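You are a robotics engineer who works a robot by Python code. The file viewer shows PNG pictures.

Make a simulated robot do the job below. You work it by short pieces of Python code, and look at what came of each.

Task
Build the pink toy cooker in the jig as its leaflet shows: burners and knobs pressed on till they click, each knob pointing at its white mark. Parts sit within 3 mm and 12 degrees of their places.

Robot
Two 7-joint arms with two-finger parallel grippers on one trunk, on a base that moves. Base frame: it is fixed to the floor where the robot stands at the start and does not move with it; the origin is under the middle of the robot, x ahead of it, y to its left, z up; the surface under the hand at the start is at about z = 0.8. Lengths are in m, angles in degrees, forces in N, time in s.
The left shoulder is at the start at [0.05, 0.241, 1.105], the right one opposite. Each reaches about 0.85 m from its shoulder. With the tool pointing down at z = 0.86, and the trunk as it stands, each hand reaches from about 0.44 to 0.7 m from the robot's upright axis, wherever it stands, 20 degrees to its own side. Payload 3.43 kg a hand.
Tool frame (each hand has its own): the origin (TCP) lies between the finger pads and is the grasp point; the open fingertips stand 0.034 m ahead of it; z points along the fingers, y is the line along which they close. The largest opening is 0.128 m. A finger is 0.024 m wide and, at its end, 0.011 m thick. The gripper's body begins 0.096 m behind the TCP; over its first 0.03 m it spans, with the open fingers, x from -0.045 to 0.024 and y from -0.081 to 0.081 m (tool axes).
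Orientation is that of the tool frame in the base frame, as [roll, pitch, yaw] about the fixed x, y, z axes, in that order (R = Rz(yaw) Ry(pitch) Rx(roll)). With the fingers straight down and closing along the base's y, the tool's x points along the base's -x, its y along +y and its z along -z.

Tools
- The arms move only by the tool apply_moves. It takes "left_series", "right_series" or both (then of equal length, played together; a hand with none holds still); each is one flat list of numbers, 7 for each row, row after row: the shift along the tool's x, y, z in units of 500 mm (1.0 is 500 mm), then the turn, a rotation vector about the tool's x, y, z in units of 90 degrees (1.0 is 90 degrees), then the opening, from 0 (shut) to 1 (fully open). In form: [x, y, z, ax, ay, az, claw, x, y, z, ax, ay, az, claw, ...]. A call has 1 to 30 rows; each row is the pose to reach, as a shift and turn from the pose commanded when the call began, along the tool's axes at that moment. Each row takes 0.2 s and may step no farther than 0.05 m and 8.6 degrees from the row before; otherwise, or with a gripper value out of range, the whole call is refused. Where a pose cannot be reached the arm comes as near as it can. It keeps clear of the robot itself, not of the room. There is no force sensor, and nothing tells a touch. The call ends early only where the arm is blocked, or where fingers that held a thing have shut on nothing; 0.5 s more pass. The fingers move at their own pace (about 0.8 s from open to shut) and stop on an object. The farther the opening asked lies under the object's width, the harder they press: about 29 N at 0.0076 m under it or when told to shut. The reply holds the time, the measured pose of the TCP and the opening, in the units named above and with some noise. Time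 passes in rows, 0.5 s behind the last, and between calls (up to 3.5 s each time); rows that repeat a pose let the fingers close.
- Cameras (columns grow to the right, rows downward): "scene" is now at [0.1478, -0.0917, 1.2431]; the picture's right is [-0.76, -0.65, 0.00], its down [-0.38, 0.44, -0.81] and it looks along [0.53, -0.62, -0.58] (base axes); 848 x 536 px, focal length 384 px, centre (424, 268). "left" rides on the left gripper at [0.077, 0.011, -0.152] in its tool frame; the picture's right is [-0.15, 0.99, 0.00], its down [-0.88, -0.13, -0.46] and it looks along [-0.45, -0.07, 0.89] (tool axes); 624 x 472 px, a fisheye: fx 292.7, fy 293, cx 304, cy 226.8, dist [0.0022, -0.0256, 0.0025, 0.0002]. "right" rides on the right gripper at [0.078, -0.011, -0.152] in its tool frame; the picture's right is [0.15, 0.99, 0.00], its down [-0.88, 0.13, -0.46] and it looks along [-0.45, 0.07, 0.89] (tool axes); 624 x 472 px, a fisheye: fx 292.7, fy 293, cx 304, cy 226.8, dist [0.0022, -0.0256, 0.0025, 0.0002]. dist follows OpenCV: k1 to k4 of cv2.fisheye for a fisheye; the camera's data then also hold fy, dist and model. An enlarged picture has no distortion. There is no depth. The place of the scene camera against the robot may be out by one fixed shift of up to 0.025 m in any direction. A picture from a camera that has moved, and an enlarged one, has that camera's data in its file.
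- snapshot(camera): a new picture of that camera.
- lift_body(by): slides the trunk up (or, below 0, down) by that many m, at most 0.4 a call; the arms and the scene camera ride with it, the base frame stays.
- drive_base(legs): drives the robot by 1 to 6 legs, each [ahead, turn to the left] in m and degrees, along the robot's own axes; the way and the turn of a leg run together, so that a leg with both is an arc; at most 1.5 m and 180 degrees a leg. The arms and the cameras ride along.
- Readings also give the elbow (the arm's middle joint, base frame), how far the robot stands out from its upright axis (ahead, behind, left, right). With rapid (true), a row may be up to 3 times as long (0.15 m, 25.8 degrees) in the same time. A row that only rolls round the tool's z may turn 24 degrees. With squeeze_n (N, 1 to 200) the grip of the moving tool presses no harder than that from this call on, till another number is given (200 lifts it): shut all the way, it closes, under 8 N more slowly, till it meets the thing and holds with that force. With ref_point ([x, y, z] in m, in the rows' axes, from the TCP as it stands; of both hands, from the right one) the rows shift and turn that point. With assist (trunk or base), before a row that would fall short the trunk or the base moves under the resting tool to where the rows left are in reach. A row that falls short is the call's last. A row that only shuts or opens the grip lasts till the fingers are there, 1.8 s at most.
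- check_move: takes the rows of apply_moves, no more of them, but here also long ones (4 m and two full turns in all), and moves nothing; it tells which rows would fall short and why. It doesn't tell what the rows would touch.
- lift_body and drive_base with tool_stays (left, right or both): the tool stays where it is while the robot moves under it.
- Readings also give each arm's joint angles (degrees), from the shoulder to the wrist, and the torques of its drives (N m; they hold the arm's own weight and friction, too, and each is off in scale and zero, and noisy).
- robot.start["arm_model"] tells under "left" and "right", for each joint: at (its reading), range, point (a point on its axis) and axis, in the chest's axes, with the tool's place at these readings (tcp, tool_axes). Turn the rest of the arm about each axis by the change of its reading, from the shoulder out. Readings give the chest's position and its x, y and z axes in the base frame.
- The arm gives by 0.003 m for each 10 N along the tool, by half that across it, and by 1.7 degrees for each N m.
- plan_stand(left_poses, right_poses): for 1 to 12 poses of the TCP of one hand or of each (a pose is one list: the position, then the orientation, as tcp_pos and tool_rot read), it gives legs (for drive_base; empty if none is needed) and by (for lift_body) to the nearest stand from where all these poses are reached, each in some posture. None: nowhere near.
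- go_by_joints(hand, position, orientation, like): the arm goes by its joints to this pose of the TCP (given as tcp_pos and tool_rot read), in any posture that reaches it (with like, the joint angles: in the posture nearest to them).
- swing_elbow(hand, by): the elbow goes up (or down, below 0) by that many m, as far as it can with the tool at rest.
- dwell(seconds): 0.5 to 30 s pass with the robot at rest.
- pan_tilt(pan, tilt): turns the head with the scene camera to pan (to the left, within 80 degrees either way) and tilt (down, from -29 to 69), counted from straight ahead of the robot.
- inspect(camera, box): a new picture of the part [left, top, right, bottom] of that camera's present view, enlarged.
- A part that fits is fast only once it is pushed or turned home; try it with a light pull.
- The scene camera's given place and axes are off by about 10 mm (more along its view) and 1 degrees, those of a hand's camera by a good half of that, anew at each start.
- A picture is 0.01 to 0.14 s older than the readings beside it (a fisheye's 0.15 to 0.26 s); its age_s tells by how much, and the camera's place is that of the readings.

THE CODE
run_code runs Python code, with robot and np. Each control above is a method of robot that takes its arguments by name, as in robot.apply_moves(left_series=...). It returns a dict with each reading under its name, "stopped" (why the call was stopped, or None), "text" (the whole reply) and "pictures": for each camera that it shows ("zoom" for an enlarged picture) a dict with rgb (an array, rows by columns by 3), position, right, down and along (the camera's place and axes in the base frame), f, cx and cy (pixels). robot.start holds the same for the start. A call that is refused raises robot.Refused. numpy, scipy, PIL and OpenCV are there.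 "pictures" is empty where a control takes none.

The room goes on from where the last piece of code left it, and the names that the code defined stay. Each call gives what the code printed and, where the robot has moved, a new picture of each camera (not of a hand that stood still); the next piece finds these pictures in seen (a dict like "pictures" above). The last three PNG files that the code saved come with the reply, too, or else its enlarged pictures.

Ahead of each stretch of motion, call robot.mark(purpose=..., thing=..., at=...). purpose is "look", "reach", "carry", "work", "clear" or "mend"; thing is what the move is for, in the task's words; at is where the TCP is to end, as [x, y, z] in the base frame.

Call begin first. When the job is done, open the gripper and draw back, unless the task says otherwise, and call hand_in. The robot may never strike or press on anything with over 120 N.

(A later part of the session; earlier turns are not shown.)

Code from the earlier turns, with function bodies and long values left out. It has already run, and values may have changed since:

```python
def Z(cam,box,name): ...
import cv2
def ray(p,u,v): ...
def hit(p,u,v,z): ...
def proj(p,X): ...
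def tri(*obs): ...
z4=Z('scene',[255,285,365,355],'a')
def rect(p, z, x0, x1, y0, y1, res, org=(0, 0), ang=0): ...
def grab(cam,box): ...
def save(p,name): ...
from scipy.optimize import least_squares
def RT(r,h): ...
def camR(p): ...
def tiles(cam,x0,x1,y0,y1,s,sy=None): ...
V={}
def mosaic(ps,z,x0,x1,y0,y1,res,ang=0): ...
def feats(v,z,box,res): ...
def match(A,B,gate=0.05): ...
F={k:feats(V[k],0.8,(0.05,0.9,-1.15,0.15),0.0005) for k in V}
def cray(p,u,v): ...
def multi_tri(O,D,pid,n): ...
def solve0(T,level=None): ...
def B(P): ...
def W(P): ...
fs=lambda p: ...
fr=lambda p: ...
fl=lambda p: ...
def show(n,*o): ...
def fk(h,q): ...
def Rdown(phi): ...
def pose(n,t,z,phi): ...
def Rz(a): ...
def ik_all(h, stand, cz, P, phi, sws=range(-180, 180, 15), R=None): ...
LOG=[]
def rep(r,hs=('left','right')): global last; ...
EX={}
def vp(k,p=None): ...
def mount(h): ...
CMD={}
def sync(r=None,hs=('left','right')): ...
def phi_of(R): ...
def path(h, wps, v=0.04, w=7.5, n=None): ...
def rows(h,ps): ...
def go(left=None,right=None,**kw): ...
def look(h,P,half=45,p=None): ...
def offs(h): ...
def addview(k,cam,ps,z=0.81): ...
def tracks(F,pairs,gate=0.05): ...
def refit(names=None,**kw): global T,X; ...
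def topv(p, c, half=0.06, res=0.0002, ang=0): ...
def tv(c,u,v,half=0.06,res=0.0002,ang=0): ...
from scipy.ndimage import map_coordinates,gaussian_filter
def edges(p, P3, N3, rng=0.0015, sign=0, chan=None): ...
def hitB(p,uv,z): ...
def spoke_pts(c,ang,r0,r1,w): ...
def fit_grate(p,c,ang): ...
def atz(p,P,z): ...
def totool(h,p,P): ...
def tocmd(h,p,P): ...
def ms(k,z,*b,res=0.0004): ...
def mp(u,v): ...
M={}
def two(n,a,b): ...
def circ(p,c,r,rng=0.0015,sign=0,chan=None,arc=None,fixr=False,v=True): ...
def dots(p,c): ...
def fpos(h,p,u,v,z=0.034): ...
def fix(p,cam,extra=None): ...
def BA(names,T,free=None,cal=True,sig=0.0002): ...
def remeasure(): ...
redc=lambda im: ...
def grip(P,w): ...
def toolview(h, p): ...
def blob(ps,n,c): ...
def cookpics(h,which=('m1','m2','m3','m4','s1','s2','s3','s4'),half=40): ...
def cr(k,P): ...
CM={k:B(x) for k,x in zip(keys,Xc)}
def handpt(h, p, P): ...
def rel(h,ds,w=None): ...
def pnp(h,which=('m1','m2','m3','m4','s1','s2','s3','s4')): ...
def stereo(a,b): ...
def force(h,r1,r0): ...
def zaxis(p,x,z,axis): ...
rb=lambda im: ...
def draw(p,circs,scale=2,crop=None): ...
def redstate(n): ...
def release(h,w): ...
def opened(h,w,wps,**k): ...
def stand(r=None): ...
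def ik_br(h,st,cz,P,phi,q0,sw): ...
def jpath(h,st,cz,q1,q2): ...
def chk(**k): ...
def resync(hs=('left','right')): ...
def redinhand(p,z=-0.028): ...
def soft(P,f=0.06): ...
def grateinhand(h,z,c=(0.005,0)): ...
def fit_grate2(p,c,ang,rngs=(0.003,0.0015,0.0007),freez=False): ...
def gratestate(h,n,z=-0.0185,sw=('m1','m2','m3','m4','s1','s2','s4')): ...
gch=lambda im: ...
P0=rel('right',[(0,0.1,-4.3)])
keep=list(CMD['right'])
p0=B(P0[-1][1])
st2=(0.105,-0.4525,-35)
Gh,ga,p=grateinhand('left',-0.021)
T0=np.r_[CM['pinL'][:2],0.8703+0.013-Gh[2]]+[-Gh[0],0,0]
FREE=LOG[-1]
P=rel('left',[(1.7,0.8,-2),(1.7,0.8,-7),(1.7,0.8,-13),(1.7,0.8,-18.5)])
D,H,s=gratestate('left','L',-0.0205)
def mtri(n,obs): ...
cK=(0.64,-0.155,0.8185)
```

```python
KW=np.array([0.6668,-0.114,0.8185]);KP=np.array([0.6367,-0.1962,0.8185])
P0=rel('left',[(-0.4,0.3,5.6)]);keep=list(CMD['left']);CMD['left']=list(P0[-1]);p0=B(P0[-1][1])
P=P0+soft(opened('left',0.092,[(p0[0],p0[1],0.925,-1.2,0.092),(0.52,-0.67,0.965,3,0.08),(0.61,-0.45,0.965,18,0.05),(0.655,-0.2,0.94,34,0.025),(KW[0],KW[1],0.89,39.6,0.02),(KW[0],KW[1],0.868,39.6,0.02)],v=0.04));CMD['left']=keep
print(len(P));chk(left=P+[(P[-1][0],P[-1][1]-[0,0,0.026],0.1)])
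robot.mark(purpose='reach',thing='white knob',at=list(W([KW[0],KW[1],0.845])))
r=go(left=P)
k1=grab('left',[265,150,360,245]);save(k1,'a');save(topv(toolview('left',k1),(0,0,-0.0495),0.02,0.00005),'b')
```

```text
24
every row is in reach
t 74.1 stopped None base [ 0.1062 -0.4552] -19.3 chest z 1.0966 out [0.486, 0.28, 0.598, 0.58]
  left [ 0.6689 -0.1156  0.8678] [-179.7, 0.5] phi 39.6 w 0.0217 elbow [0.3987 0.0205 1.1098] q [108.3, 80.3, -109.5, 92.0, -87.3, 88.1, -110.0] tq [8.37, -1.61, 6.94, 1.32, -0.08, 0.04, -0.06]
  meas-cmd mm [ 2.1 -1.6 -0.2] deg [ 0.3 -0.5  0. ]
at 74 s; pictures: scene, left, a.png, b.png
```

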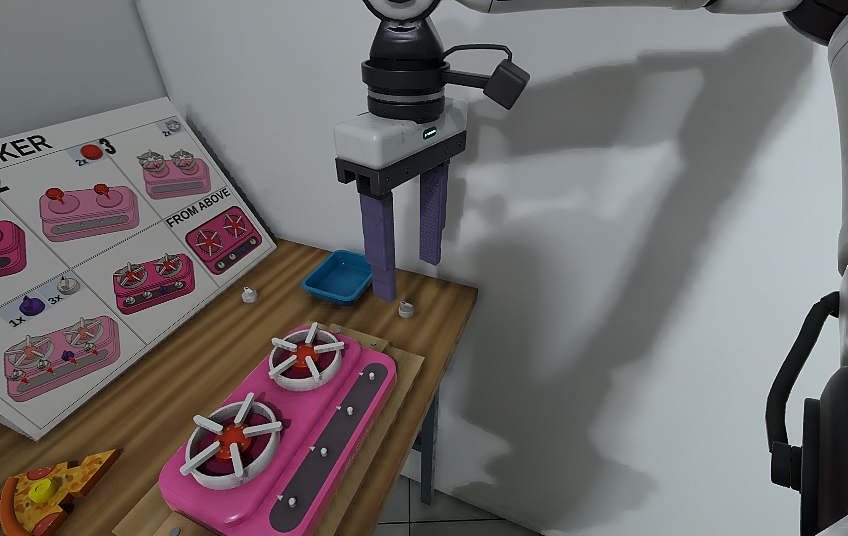

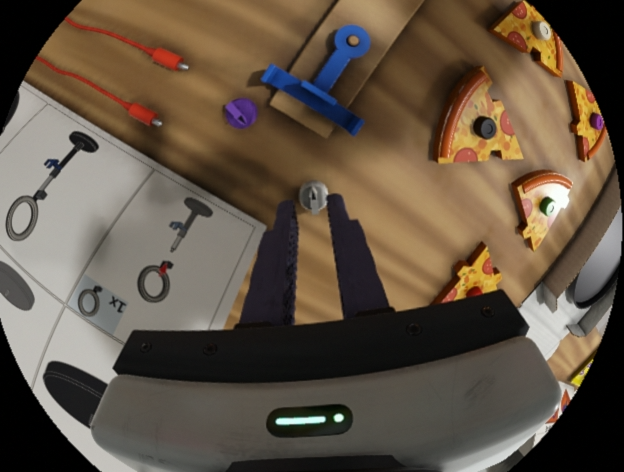

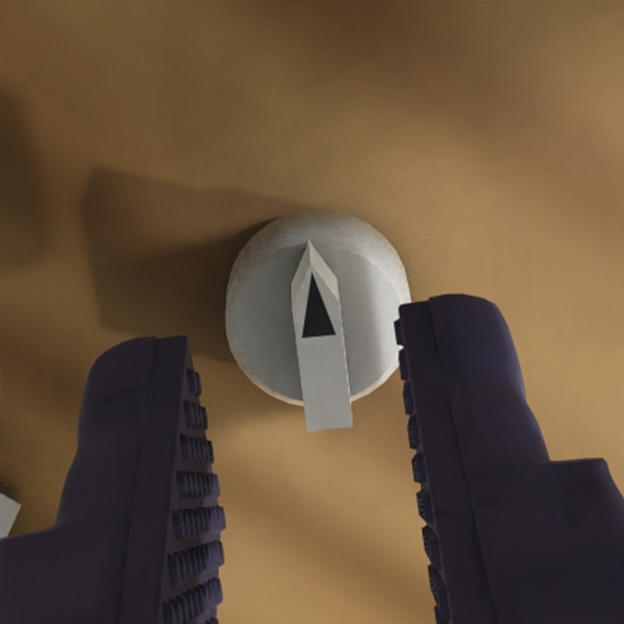

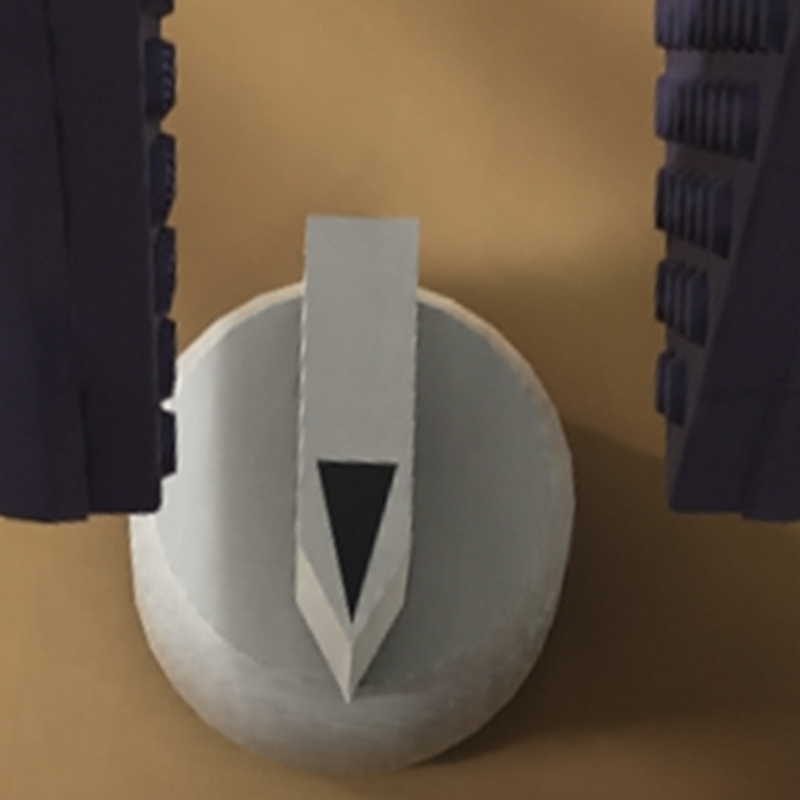

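```python
addview('l6','left',[k1,grab('left',[420,55,560,195]),grab('left',[470,130,610,270]),grab('left',[90,170,230,310]),grab('left',[110,30,250,170]),grab('left',[200,70,290,160])])
nm=['s0','l0','r0','l1','l4','l5','l6'];T6=tracks(F,[(k,'l6') for k in nm[:-1]],0.15)
_,e=BA(nm,T6,free=['l6'],cal=False,sig=0.001);T6=[t for t,a in zip(T6,e) if a<0.0012];_,e=BA(nm,T6,free=['l6'],cal=False);print(len(T6),np.median(e),EX['l6']*1000)
k6=vp('l6',k1);print('tcp',handpt('left',k6,np.zeros(3)))
def fin_poly(L,w=0.0028,sh=0.0052): return np.array([(L/2,0),(L/2-sh,w),(-L/2,w),(-L/2,-w),(L/2-sh,-w)])
def tri_blob(p,c,half=0.02):
    res=0.00005;im=topv(p,c,half,res).astype(float);g=gaussian_filter(im.max(2),1.5);best=None
    for th in range(25,130,7):
        k,lab,st,ce=cv2.connectedComponentsWithStats((g<th).astype(np.uint8))
        for i in range(1,k):
            if 9<st[i,4]*0.0025<26:
                pts=np.argwhere(lab==i)[:,::-1].astype(np.float32);a,t=cv2.minEnclosingTriangle(pts[:,None]);t=t[:,0]
                sd=np.array([np.linalg.norm(t[(j+1)%3]-t[(j+2)%3]) for j in range(3)])*0.05
                if st[i,4]/a>0.85 and 3<sd.min()<5.5 and 6.5<np.median(sd) and sd.max()<11.5:
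                    sc_=abs(st[i,4]*0.0025-16.5)
                    if best is None or sc_<best[0]:best=(sc_,ce[i],t,sd.argmin())
    _,ce,t,j=best;C=tv(c,ce[0]+.5,ce[1]+.5,half,res);A_=tv(c,t[j][0]+.5,t[j][1]+.5,half,res);return C,np.degrees(np.arctan2(*(A_-C)[1::-1]))
def knob(p,c,v=True):
    # fit black triangle, then the far-side outline of the fin; returns centre, angle, scale
    C,a=tri_blob(p,c);z=c[2];cam=B(p['position']);x=np.r_[(C-Rz(a)@[0.0044,0,0])[:2],a,1.0]
    TR=np.array([(0.0099,0),(0.00155,0.00198),(0.00155,-0.00198)]);FP=fin_poly(0.0214)
    for rng in(0.0008,0.0004):
        E=[];L0=[];N0=[]
        for poly,sg in((TR,1),(FP,0)):
            for i in range(len(poly)):
                A_,B_=poly[i],poly[(i+1)%len(poly)];d=(B_-A_);n=np.r_[d[1],-d[0],0]/np.linalg.norm(d);m=max(5,int(np.linalg.norm(d)/0.001))
                Q=np.c_[A_+np.linspace(.2,.8,m)[:,None]*d,np.zeros(m)];Pw=np.r_[x[:2],z]+x[3]*Q@Rz(x[2]).T;Nw=np.tile(Rz(x[2])@n,(m,1))
                if sg==0 and (Pw[0]-cam)@Nw[0]<0:continue
                uv,g=edges(p,Pw,Nw,rng,sg,(lambda im:im) if sg==0 else (lambda im:im.max(2,keepdims=True)));k=g>0
                E+=list(hitB(p,uv[k],z));L0+=list(Q[k]);N0+=[n]*k.sum()
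        E,L0,N0=map(np.array,(E,L0,N0))
        s_=least_squares(lambda x:(((E-np.r_[x[:2],z])@Rz(x[2])-x[3]*L0)*N0).sum(1),x,loss='cauchy',f_scale=0.00006,x_scale=[1,1,3000,50]);x=s_.x
    if v:print('knob',(x*[1000,1000,1,1]).round(3),'z',round(z,4),'res',np.median(np.abs(s_.fun)).round(6))
    return x
def pick(k,P):
    best=None
    for p in V[k]['ps']:
        q=vp(k,p);u,v=proj(q,W(P));Hh,Ww=p['rgb'].shape[:2]
        if 40<u<Ww-40 and 40<v<Hh-40 and(best is None or q['f']>best['f']):best=q
    return best
ob=[]
for k,p in(('l6',k6),('l4',pick('l4',KW)),('s0',vp('s0',z4))):
    x=knob(p,KW);ob.append((k,np.r_[x[:2],KW[2]]))
KW=mtri('white',ob);x=knob(k6,KW);print('tool',totool('left',k6,np.r_[x[:2],KW[2]]))
ob=[]
for k,p in(('l6',pick('l6',KP)),('l4',pick('l4',KP)),('s0',vp('s0',z4))):
    x=knob(p,KP);ob.append((k,np.r_[x[:2],KP[2]]))
KP=mtri('purple',ob)
save(topv([vp('l6',p) for p in V['l6']['ps']],KP,0.05,0.0002),'a')
```

```text
371 8.695943188923548e-05 [-0.1362  0.0448 -0.2447  1.1468  2.2537  2.7802]
tcp [ 0.6685 -0.1153  0.869 ]
knob [ 666.551 -114.403 -142.195    1.008] z 0.8185 res 2.7e-05
Traceback (most recent call last):
  File "code59", line 8, in tri_blob
    res=0.00005;im=topv(p,c,half,res).astype(float);g=gaussian_filter(im.max(2),1.5);best=None
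                   ~~~~^^^^^^^^^^^^^^
  File "code17", line 34, in topv
    cc=Rz(-ang)@np.array(c);return mosaic(p if isinstance(p,list) else [p],c[2],cc[0]-half+res/2,cc[0]+half,cc[1]-half+res/2,cc[1]+half,res,ANG+ang)[0]
                                   ~~~~~~^^^^^^^^^^^^^^^^^^^^^^^^^^^^^^^^^^^^^^^^^^^^^^^^^^^^^^^^^^^^^^^^^^^^^^^^^^^^^^^^^^^^^^^^^^^^^^^^^^^^^^^^^^^
  File "code7", line 12, in mosaic
    for p in sorted(ps,key=lambda p:p['f']):
             ~~~~~~^^^^^^^^^^^^^^^^^^^^^^^^
  File "code7", line 12, in <lambda>
    for p in sorted(ps,key=lambda p:p['f']):
                                    ~^^^^^
TypeError: 'NoneType' object is not subscriptable
at 74 s; pictures: 579_zoom.png, 580_zoom.png, 581_zoom.png
```

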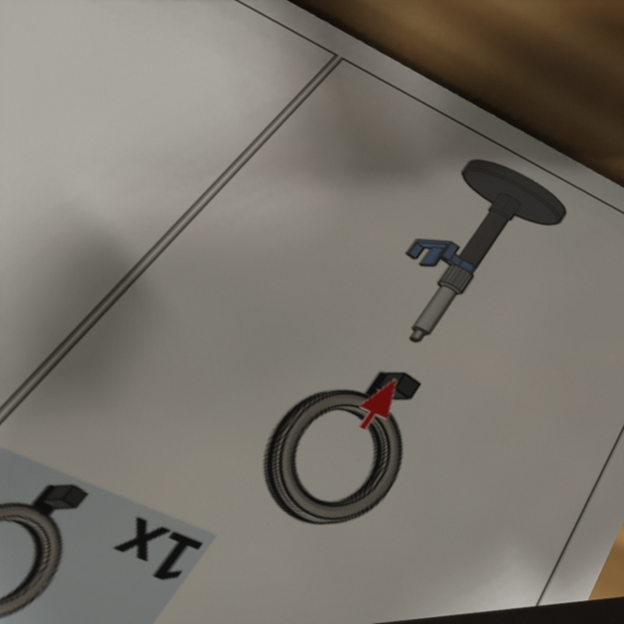

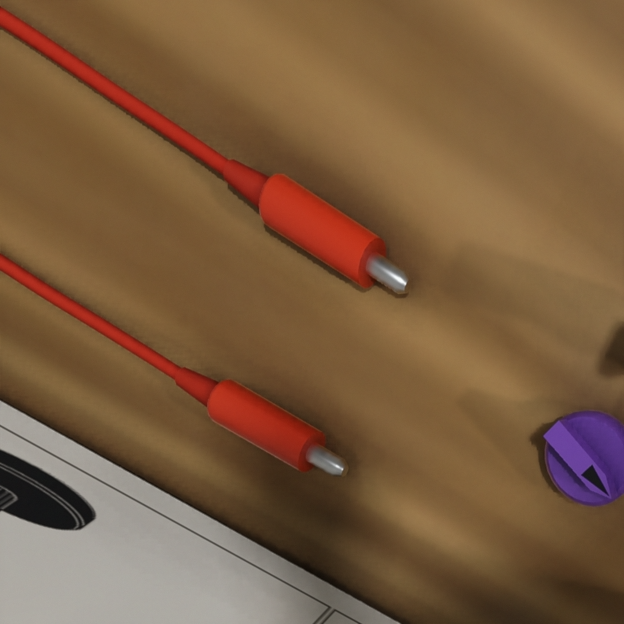

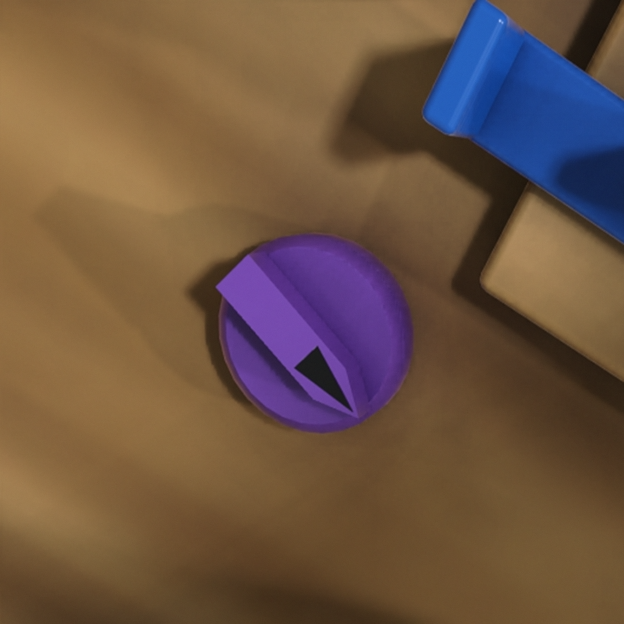

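```python
def pick(k,P):
    def mg(q):
        u,v=proj(q,W(P));Hh,Ww=q['rgb'].shape[:2];return min(u,v,Ww-u,Hh-v)
    return max([vp(k,p) for p in V[k]['ps']],key=mg)
ob=[]
for k,p in(('l6',k6),('r0',pick('r0',KW)),('s0',vp('s0',z4)),('l3',pick('l3',KW))):
    x=knob(p,KW);ob.append((k,np.r_[x[:2],KW[2]]))
KW=mtri('white',ob);x=knob(k6,KW);print('tool',totool('left',k6,np.r_[x[:2],KW[2]]))
ob=[]
for k,p in(('l6',pick('l6',KP)),('r0',pick('r0',KP)),('s0',vp('s0',z4))):
    x=knob(p,KP);ob.append((k,np.r_[x[:2],KP[2]]))
KP=mtri('purple',ob)
save(topv([vp('l6',p) for p in V['l6']['ps']],KP,0.05,0.0002),'a')
Z4=vp('s0',z4);x=knob(Z4,KW);save(draw(Z4,[((*x[:2],KW[2]-dz),r_) for dz,r_ in((0.0085,0.0107),(0.019,0.012))],4,(100,170,290,330)),'b')
```

```text
knob [ 666.551 -114.403 -142.195    1.008] z 0.8185 res 2.7e-05
knob [ 665.654 -114.853 -141.645    1.02 ] z 0.8185 res 6e-05
knob [ 664.524 -113.833 -141.84     1.009] z 0.8185 res 5.1e-05
knob [ 667.529 -112.962 -141.872    1.019] z 0.8185 res 5.8e-05
white [ 0.6671 -0.1141  0.8166] [0.0002 0.0001 0.0002 0.0001]
knob [ 667.205 -113.948 -142.215    1.018] z 0.8166 res 2.5e-05
tool [0.0004 0.0021 0.0524]
knob [ 636.979 -195.696   69.891    1.013] z 0.8185 res 1.1e-05
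knob [ 636.05  -196.472   70.066    1.01 ] z 0.8185 res 5e-05
knob [ 634.808 -195.555   69.583    1.038] z 0.8185 res 4e-05
purple [ 0.6374 -0.1962  0.8164] [0.0001 0.0002 0.0002]
knob [ 666.818 -114.146 -141.88     1.013] z 0.8166 res 4.9e-05
at 74 s; pictures: a.png, b.png
```

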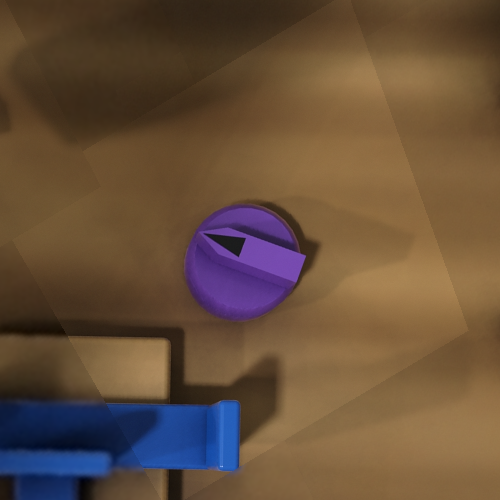

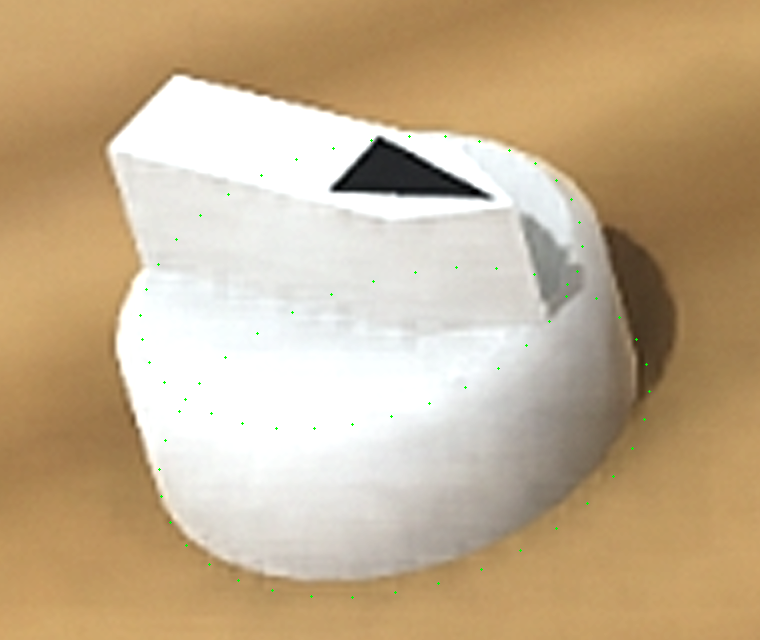

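```python
KS=1.017
def knobinhand(h,z,box=None):
    p=grab(h,box or ([268,160,358,250] if h=='left' else [258,160,348,250]));q=toolview(h,p);x=knob(q,np.array([0,0,z]));cz=q['position'][2]
    P=atz(q,np.r_[x[:2],z],cz-KS/x[3]*(cz-z));print('knob in hand by size',P,'at given z',x[:2]);return x,p,q
c=B(CMD['left'][1])+Rz(39.6)@[-0.0004,0.0021,-0.025]
P=grip(path('left',[(c[0],c[1],c[2]+0.012,37.9,0.018),(*c,37.9,0.017)],v=0.015),0.0);chk(left=P)
robot.mark(purpose='reach',thing='white knob',at=list(P[-1][1]))
r=go(left=P)
x,p,q=knobinhand('left',-0.027);save(p,'a');save(topv(q,(0,0,-0.027),0.02,0.00005),'b')
```

```text
every row is in reach
t 75.8 stopped None base [ 0.1062 -0.4552] -19.3 chest z 1.0966 out [0.484, 0.28, 0.598, 0.58]
  left [ 0.6664 -0.1139  0.8444] [-179.8, 0.5] phi 37.7 w 0.0044 elbow [0.3972 0.0233 1.1065] q [105.4, 80.7, -110.5, 92.3, -88.1, 84.3, -111.8] tq [8.44, -0.48, 6.74, 0.87, -0.02, 0.11, -0.17]
  meas-cmd mm [ 1.2 -1.2  1.4] deg [ 0.2 -0.5  0.2]
knob [  0.329   0.214 181.603   0.999] z -0.027 res 6.5e-05
knob in hand by size [ 0.0019  0.0001 -0.0303] at given z [0.0003 0.0002]
at 76 s; pictures: scene, left, a.png, b.png
```

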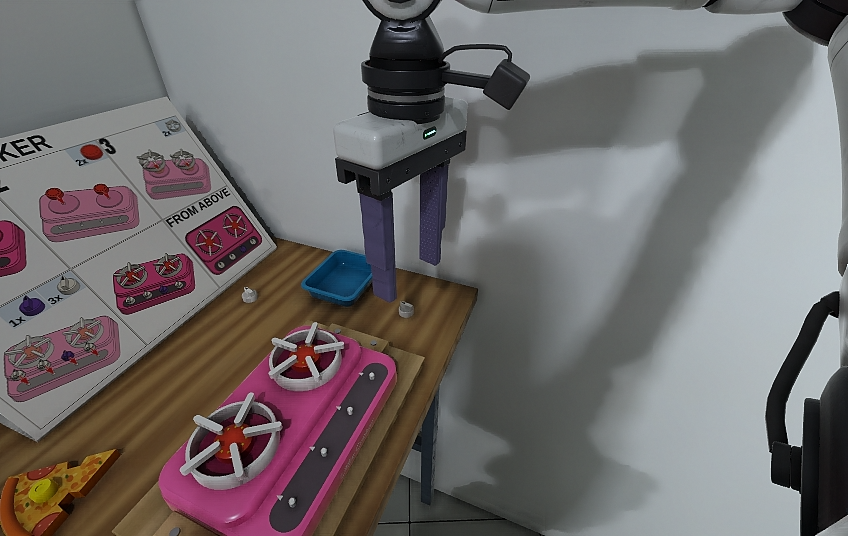

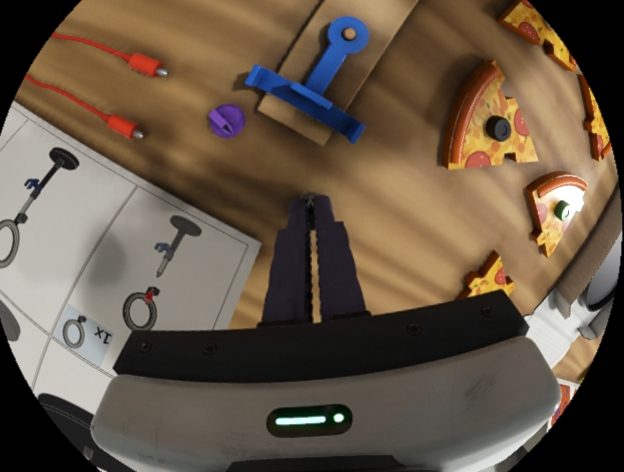

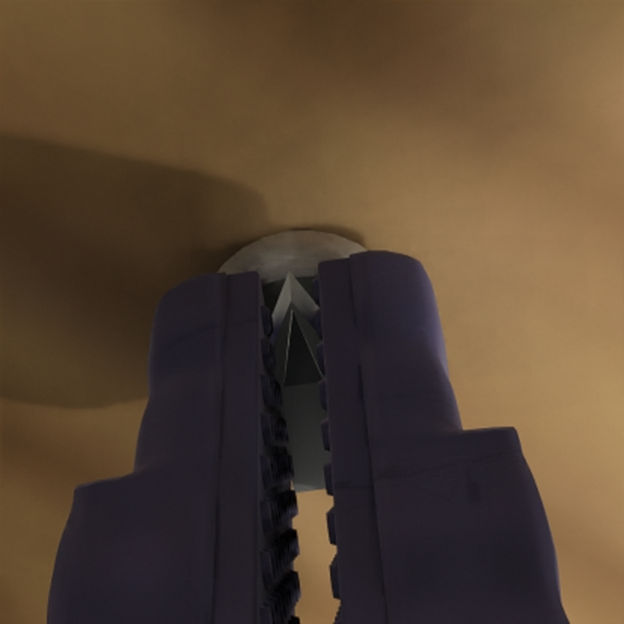

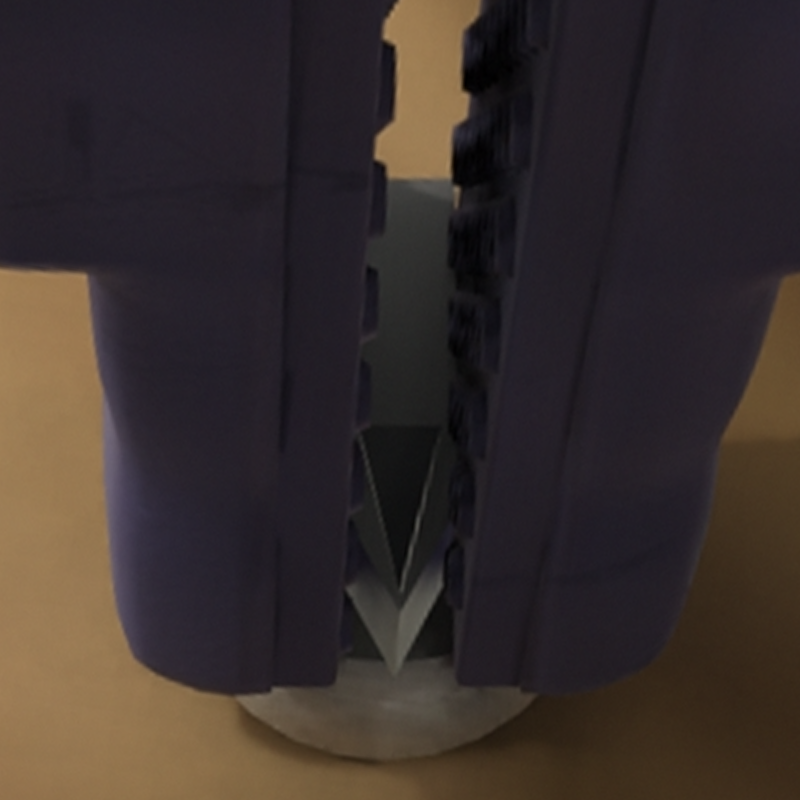

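```python
def locate(k,ps):
    addview(k,'left',ps);nm=['s0','l0','r0','l1','l4','l5','l6',k];T6=tracks(F,[(a,k) for a in nm[:-1]],0.15)
    _,e=BA(nm,T6,free=[k],cal=False,sig=0.001);T6=[t for t,a in zip(T6,e) if a<0.0012];_,e=BA(nm,T6,free=[k],cal=False);print(len(T6),np.median(e),EX[k]*1000)
locate('l7',[p,grab('left',[430,55,570,195]),grab('left',[480,130,620,270]),grab('left',[80,190,220,330]),grab('left',[70,30,210,170]),grab('left',[185,80,275,170])])
print('knob in tool',totool('left',vp('l7'),KW),knob(pick('l7',KP),KP))
KZ=-totool('left',vp('l7'),KW)[2];Kh=atz(q,(0.00022,0,-0.027),KZ);print(Kh)
T0=CM['p1']+[0,0,0.004+0.018]-Rz(178.8)@Kh+[0.001,0.0008,0.0005];p0=B(CMD['left'][1])
P=soft(path('left',[(p0[0],p0[1],0.885,38.5),(0.645,-0.2,0.94,58),(0.59,-0.47,0.965,110),(0.50,-0.675,0.96,155),(T0[0]+0.012,T0[1],T0[2]+0.035,176),(*T0,179)],v=0.04,w=7.6));print(len(P));chk(left=P+[(P[-1][0],P[-1][1]-[0,0,0.02],0)])
robot.mark(purpose='carry',thing='white knob',at=list(P[-1][1]))
r=go(left=P);FREE=LOG[-1]
p=grab('left',[268,160,358,250]);save(topv(toolview('left',p),(0,0,-0.027),0.02,0.00005),'a')
save(look('scene',CM['p1']+[0,0,0.01],62),'b');save(look('right',CM['p1']+[0,0,0.01],35),'c')
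```

```text
567 8.334426595533057e-05 [-0.7486 -0.7047 -0.2011 -1.0596  1.5096  1.6711]
knob [ 637.422 -196.131   69.895    1.023] z 0.8164 res 1.4e-05
knob in tool [-0.0001 -0.0005  0.0271] [ 0.6374 -0.1961 69.8947  1.0234]
[ 0.0003  0.     -0.0271]
24
every row is in reach
t 80.9 stopped None base [ 0.1062 -0.4552] -19.3 chest z 1.0934 out [0.443, 0.28, 0.303, 0.58]
  left [ 0.3852 -0.7016  0.8913] [-179.9, -0.1] phi 178.7 w 0.0044 elbow [ 0.4529 -0.4237  1.2188] q [116.6, -14.8, -109.1, 82.9, -59.3, 69.9, 105.7] tq [11.65, 6.39, 6.45, -1.45, -0.1, 0.12, -0.05]
  meas-cmd mm [-0.8  0.  -1. ] deg [0.1 0.1 0.3]
at 81 s; pictures: scene, left, a.png, b.png, c.png
```

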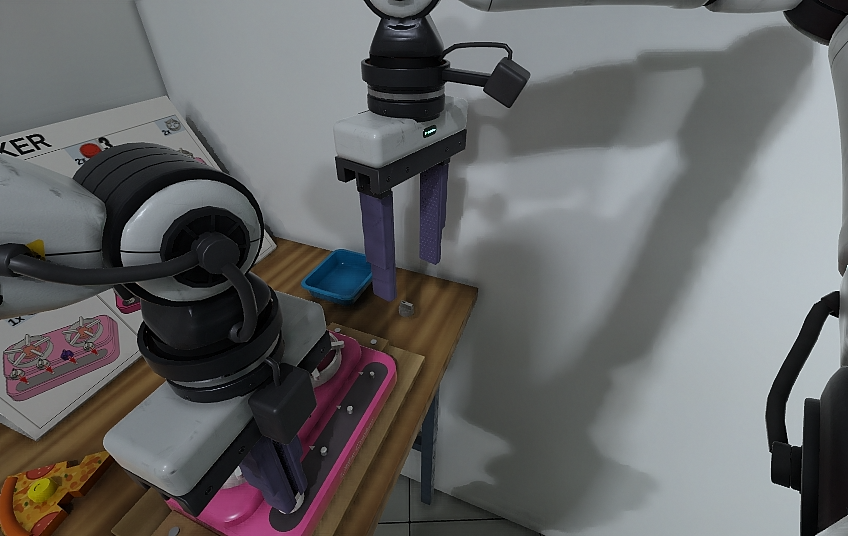

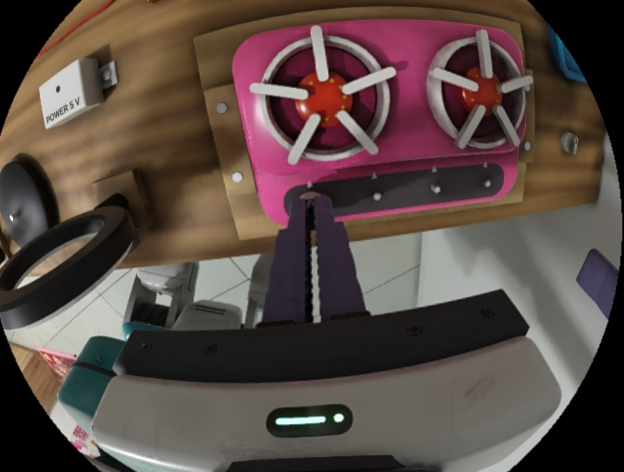

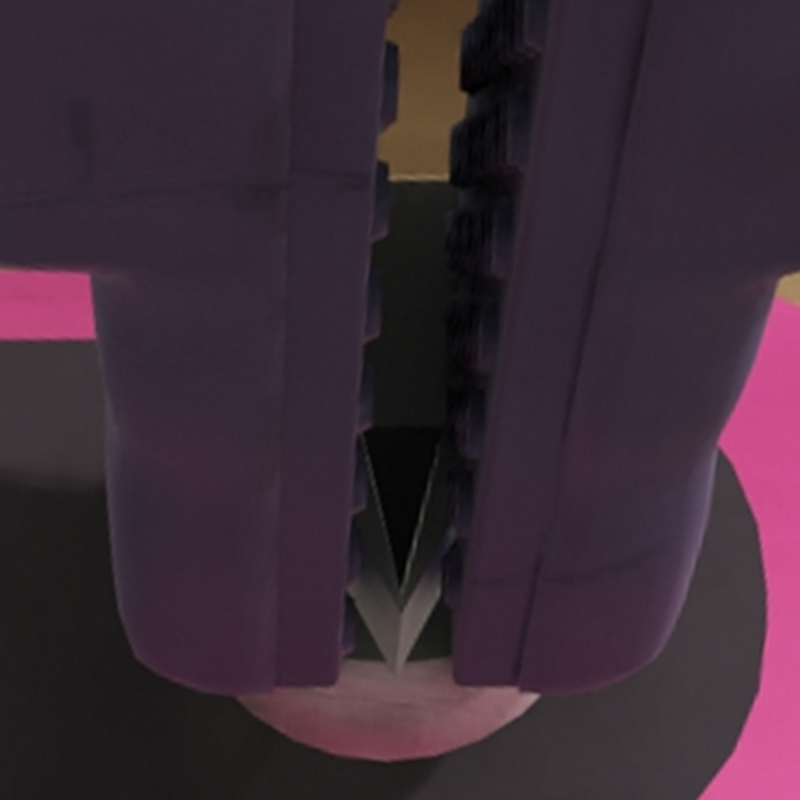

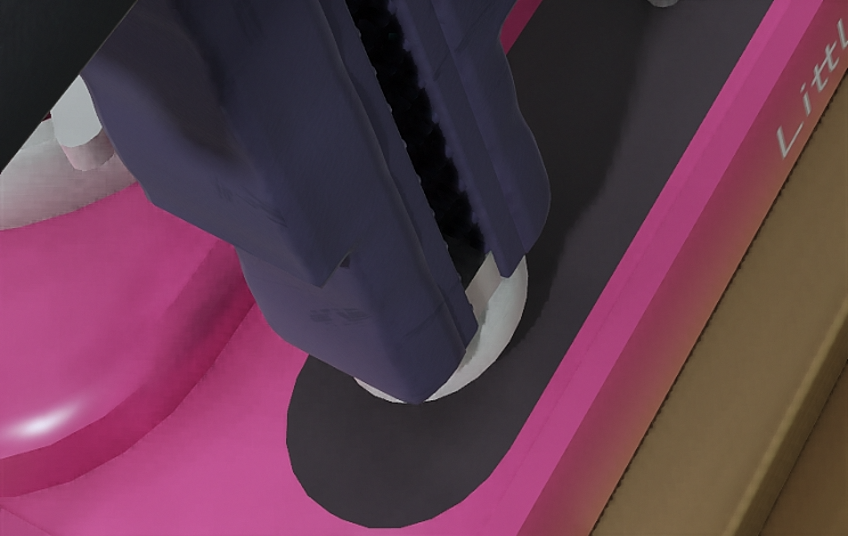

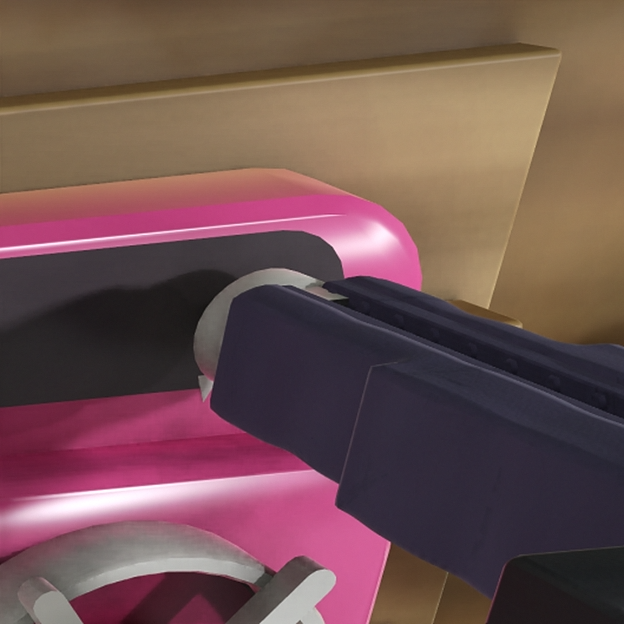

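```python
def knobstate(h,i,Kh,other=True):
    ex=pnp(h);p=grab(h,[268,160,358,250] if h=='left' else [258,160,348,250]);H=fix(p,h,ex)
    Bt=handpt(h,H,Kh+[0,0,-0.018]);a=handpt(h,H,Kh+[0.1,0,0])-handpt(h,H,Kh)
    print('knob bottom',(Bt*1000).round(2),'pin',(CM['p'+i]*1000).round(2),'hand dir',np.degrees(np.arctan2(a[1],a[0])).round(2),'tcp',handpt(h,H,np.zeros(3)),'cmd',B(CMD[h][1]))
    save(np.clip(topv(toolview(h,p),(0,0,-0.027),0.02,0.00005)*1.5,0,255).astype(np.uint8),'a')
    s=fix(look('scene',CM['p'+i]+[0,0,0.01],62),'scene',pnp('scene',('m1','m2','m3','m4','s1','s2','s4')));save(draw(s,[(Bt,0.0116)],2,(200,80,650,500)),'b')
    o=None
    if other:
        oh='right' if h=='left' else 'left';o=fix(look(oh,CM['p'+i]+[0,0,0.01],35),oh,pnp(oh));save(draw(o,[(Bt,0.0116)],2,(120,150,520,500)),'c')
    return Bt,H,s,o
Bt,H,s,o=knobstate('left','1',Kh)
for p in(H,s,o):circ(p,Bt,0.0116,sign=-1,arc=(-1,-0.3),fixr=True)
```

```text
pnp left {'m2': 0.11, 'm3': 0.03, 'm4': 0.03, 's1': 0.04, 's2': 0.21, 's4': 0.06} [1.  0.  0.2 0.1 0.3 1.4]
knob bottom [ 385.34 -701.54  846.08] pin [ 384.71 -702.4   842.7 ] hand dir 178.48 tcp [ 0.3855 -0.7017  0.8912] cmd [ 0.386  -0.7016  0.8923]
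pnp scene {'m2': 0.05, 'm3': 0.1, 'm4': 0.02, 's4': 0.03} [ 0.  -0.2  0.2 -0.2  0.8  0.6]
pnp right {'m2': 0.05, 'm3': 0.07, 'm4': 0.03, 's1': 0.03, 's3': 0.04, 's4': 0.06} [ 0.6  0.4 -0.7 -0.3 -3.4  2.5]
circle [ 385.44 -701.51   11.6 ] res 2.1e-05 r/h 0.05715
circle [ 384.67 -701.66   11.6 ] res 4.1e-05 r/h 0.03143
circle [ 385.31 -701.3    11.6 ] res 4.5e-05 r/h 0.0397
at 81 s; pictures: a.png, b.png, c.png
```

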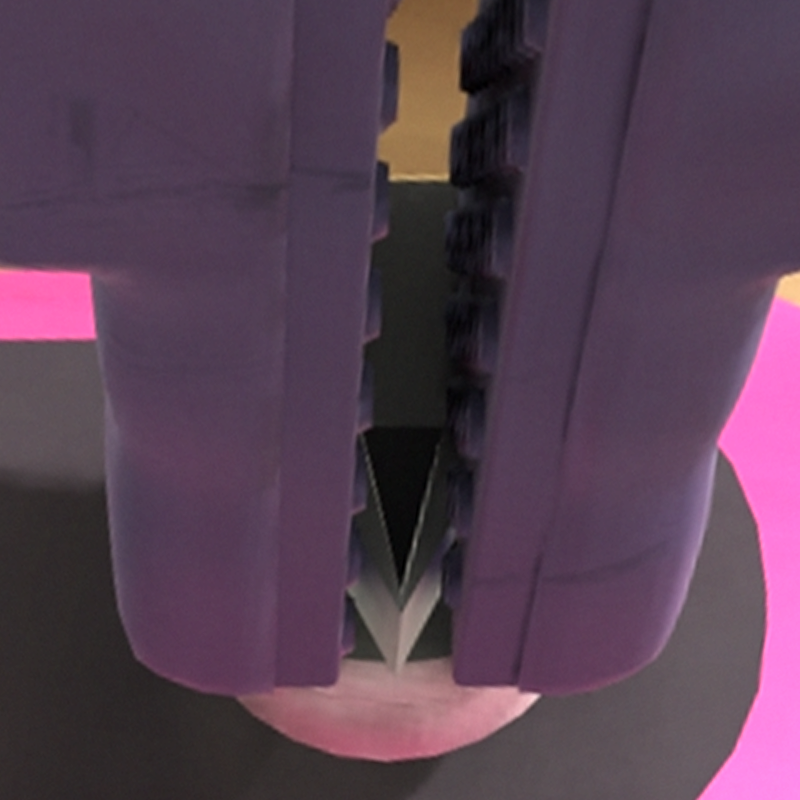

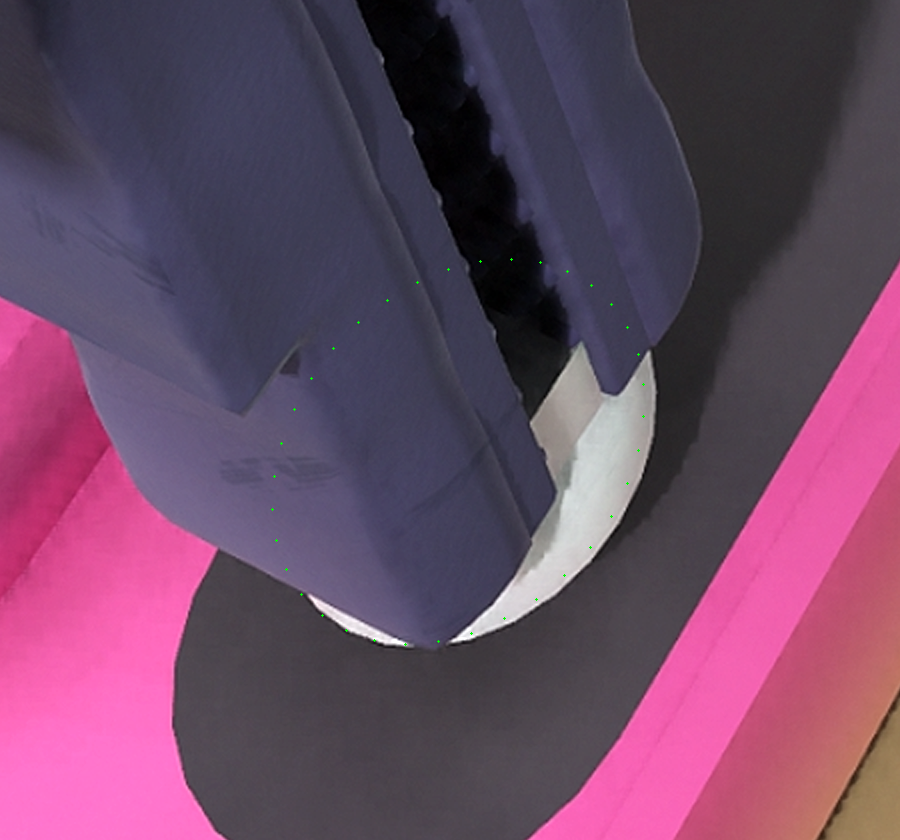

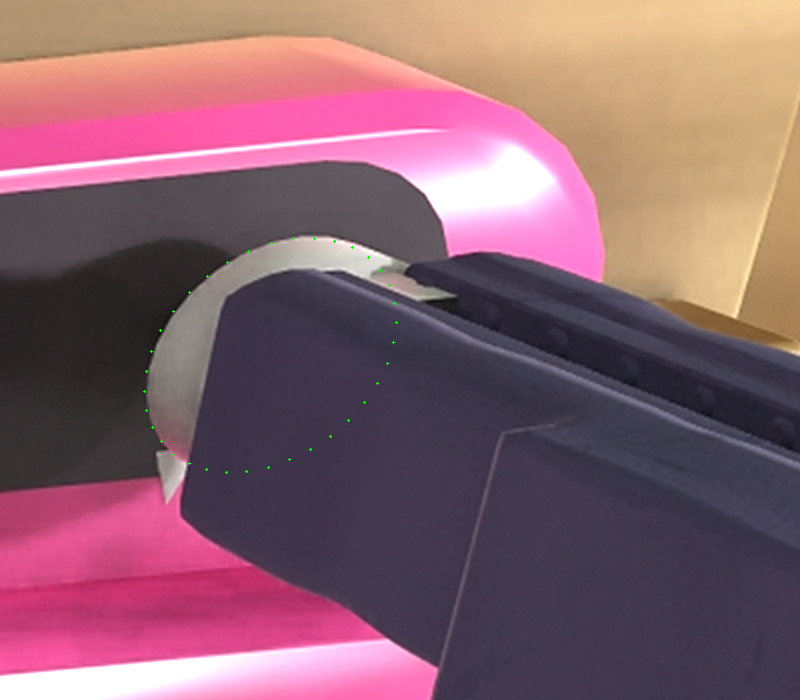

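```python
P=rel('left',[(-0.5,-0.7,-1.5),(-0.5,-0.7,-4.5),(-0.5,-0.7,-9),(-0.6,-0.6,-14),(-0.7,-0.5,-18.7)]);chk(left=P)
robot.mark(purpose='work',thing='white knob',at=list(P[2][1]))
r=go(left=P);force('left',LOG[-1],FREE)
Bt,H,s,o=knobstate('left','1',Kh)
for p in(H,s,o):x=circ(p,Bt,0.0116,sign=-1,arc=(-1,-0.3),fixr=True);print(zaxis(p,x,Bt[2],CM['p1']))
```

```text
every row is in reach
t 82.1 stopped None base [ 0.1062 -0.4552] -19.3 chest z 1.0951 out [0.443, 0.28, 0.304, 0.579]
  left [ 0.3853 -0.7024  0.8817] [-179.9, -0.1] phi 178.8 w 0.0044 elbow [ 0.4535 -0.4259  1.2161] q [115.6, -15.4, -110.0, 82.5, -59.9, 69.2, 105.8] tq [5.07, 2.31, 0.7, 0.09, -0.76, -1.14, -0.15]
  meas-cmd mm [ 0.  -0.3  8.1] deg [0.1 0.1 0.2]
force on tool [-1.8  6.5 25.5]
pnp left {'m2': 0.12, 'm3': 0.03, 'm4': 0.03, 's1': 0.03, 's2': 0.18, 's4': 0.08} [ 1.5 -0.8  1.3  0.1 -2.6  3.2]
knob bottom [ 385.07 -702.39  836.76] pin [ 384.71 -702.4   842.7 ] hand dir 178.48 tcp [ 0.3852 -0.7025  0.8819] cmd [ 0.3853 -0.7021  0.8736]
pnp scene {'m2': 0.02, 'm3': 0.03, 'm4': 0.01, 's4': 0.02} [ 0.1 -0.2  0.3 -0.5  0.8  0.9]
pnp right {'m2': 0.02, 'm3': 0.02, 'm4': 0.03, 's1': 0.03, 's3': 0.01, 's4': 0.03} [ 0.9 -0.1  0.6  2.2 -3.5  3.5]
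circle [ 385.15 -702.34   11.6 ] res 2.9e-05 r/h 0.05714
[ 384.72 -702.29  835.74]
circle [ 384.57 -702.17   11.6 ] res 3.8e-05 r/h 0.03059
[ 384.77 -702.31  836.28]
circle [ 384.65 -702.58   11.6 ] res 5e-05 r/h 0.0384
[ 384.74 -702.42  836.51]
at 82 s; pictures: scene, left, a.png, b.png, c.png
```

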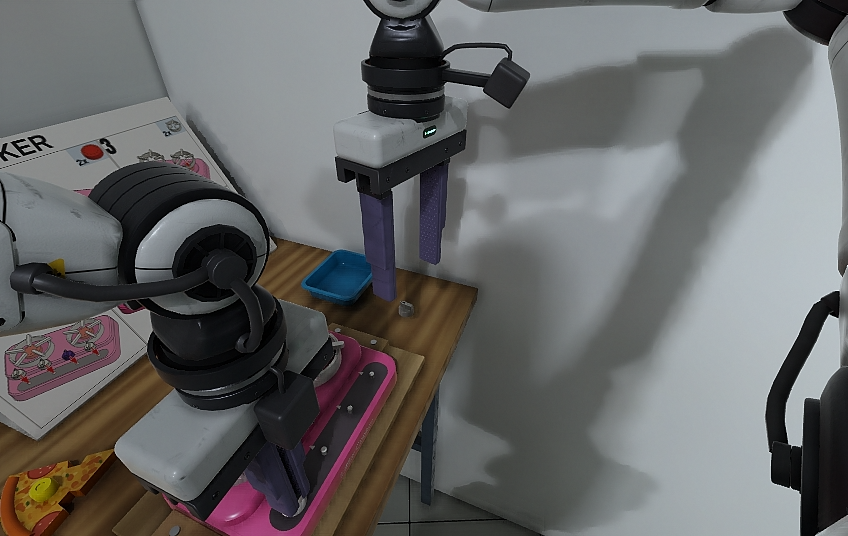

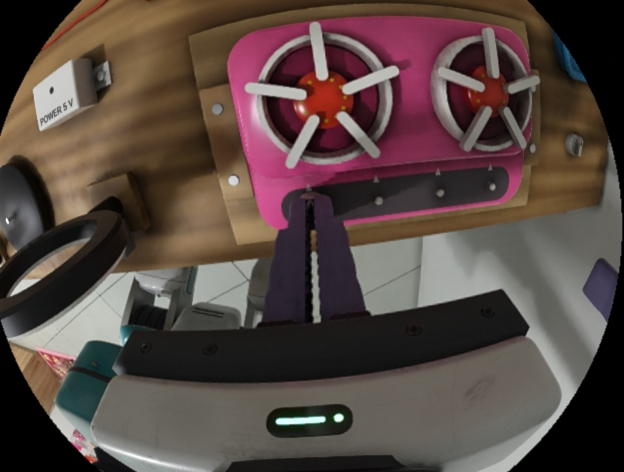

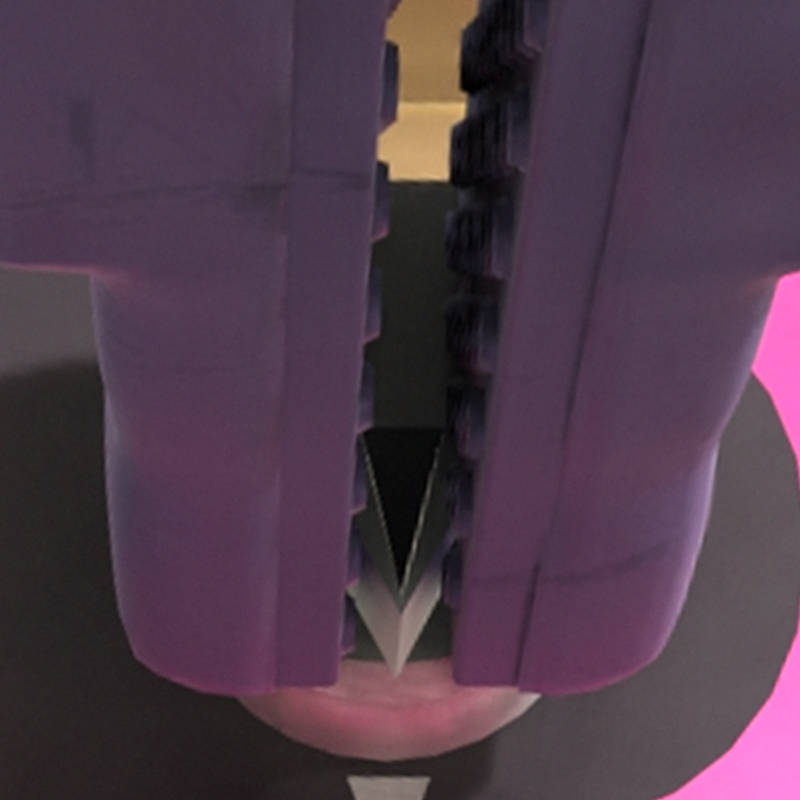

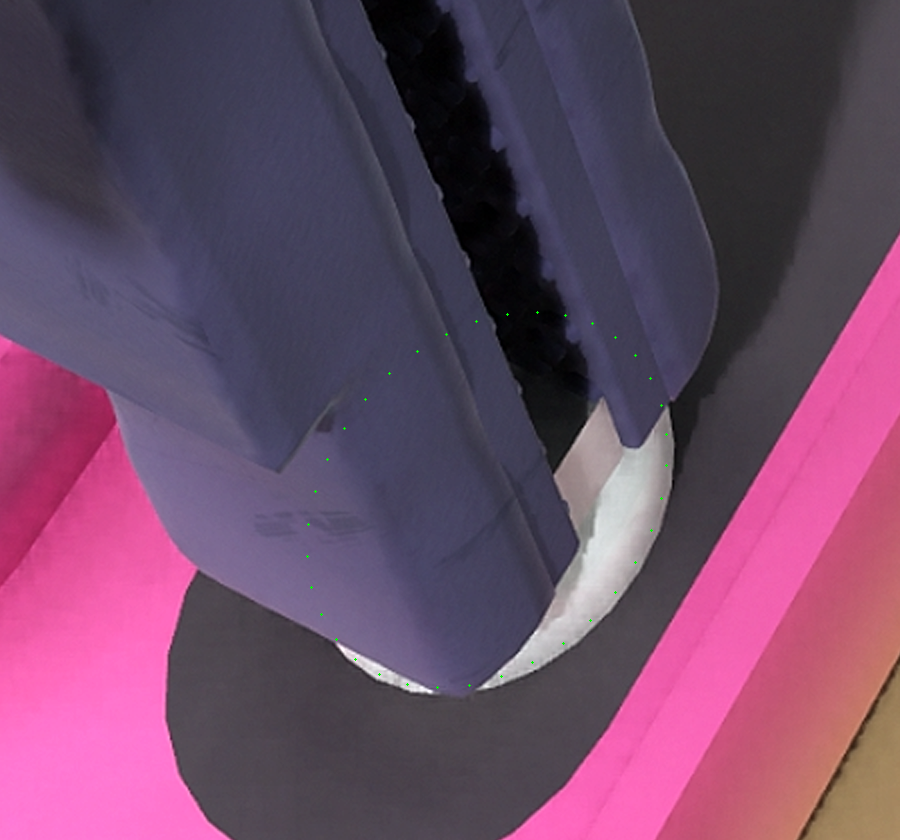

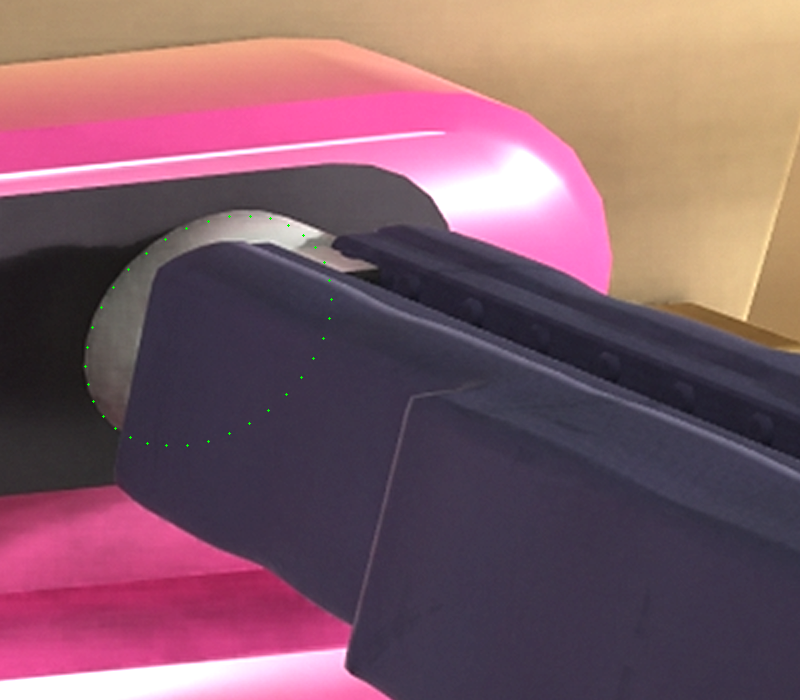

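```python
P=rel('left',[(0.2,-0.1,5.5),(0.3,-0.2,10),(0.3,-0.2,11.6)])
robot.mark(purpose='work',thing='white knob',at=list(P[-1][1]))
r=go(left=P);force('left',LOG[-1],FREE)
Bt,H,s,o=knobstate('left','1',Kh)
for p in(H,s,o):x=circ(p,Bt,0.0116,sign=-1,arc=(-1,-0.3),fixr=True);print(zaxis(p,x,Bt[2],CM['p1']))
```

```text
t 82.9 stopped None base [ 0.1062 -0.4553] -19.3 chest z 1.0938 out [0.443, 0.28, 0.304, 0.579]
  left [ 0.3854 -0.7026  0.8818] [-179.5, 0.0] phi 178.7 w 0.0044 elbow [ 0.4535 -0.4259  1.2161] q [115.8, -15.5, -109.8, 82.5, -59.7, 69.5, 105.7] tq [13.26, 6.93, 6.9, -2.21, -0.51, -0.65, -0.08]
  meas-cmd mm [-0.2 -0.3 -3.4] deg [0.5 0.  0.3]
force on tool [-1.1  1.9 -2.5]
pnp left {'m2': 0.09, 'm3': 0.01, 'm4': 0.02, 's1': 0.05, 's2': 0.15, 's4': 0.03} [-0.1 -0.8  1.4  0.9  0.   3. ]
knob bottom [ 385.08 -702.4   836.75] pin [ 384.71 -702.4   842.7 ] hand dir 178.41 tcp [ 0.3853 -0.7027  0.8818] cmd [ 0.3856 -0.7023  0.8852]
pnp scene {'m2': 0.01, 'm3': 0.01, 'm4': 0.03, 's4': 0.02} [ 0.  -0.2  0.4 -0.5  0.8  1. ]
pnp right {'m2': 0.03, 'm3': 0.04, 'm4': 0.03, 's1': 0.03, 's3': 0.01, 's4': 0.04} [ 0.1  0.2  1.1  1.5 -4.1  1.3]
circle [ 385.16 -702.37   11.6 ] res 2.6e-05 r/h 0.05718
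[ 384.72 -702.31  835.7 ]
circle [ 384.57 -702.2    11.6 ] res 4.6e-05 r/h 0.03068
[ 384.76 -702.32  836.3 ]
circle [ 384.7  -702.56   11.6 ] res 3.4e-05 r/h 0.0385
[ 384.77 -702.44  836.55]
at 83 s; pictures: scene, a.png, b.png, c.png
```

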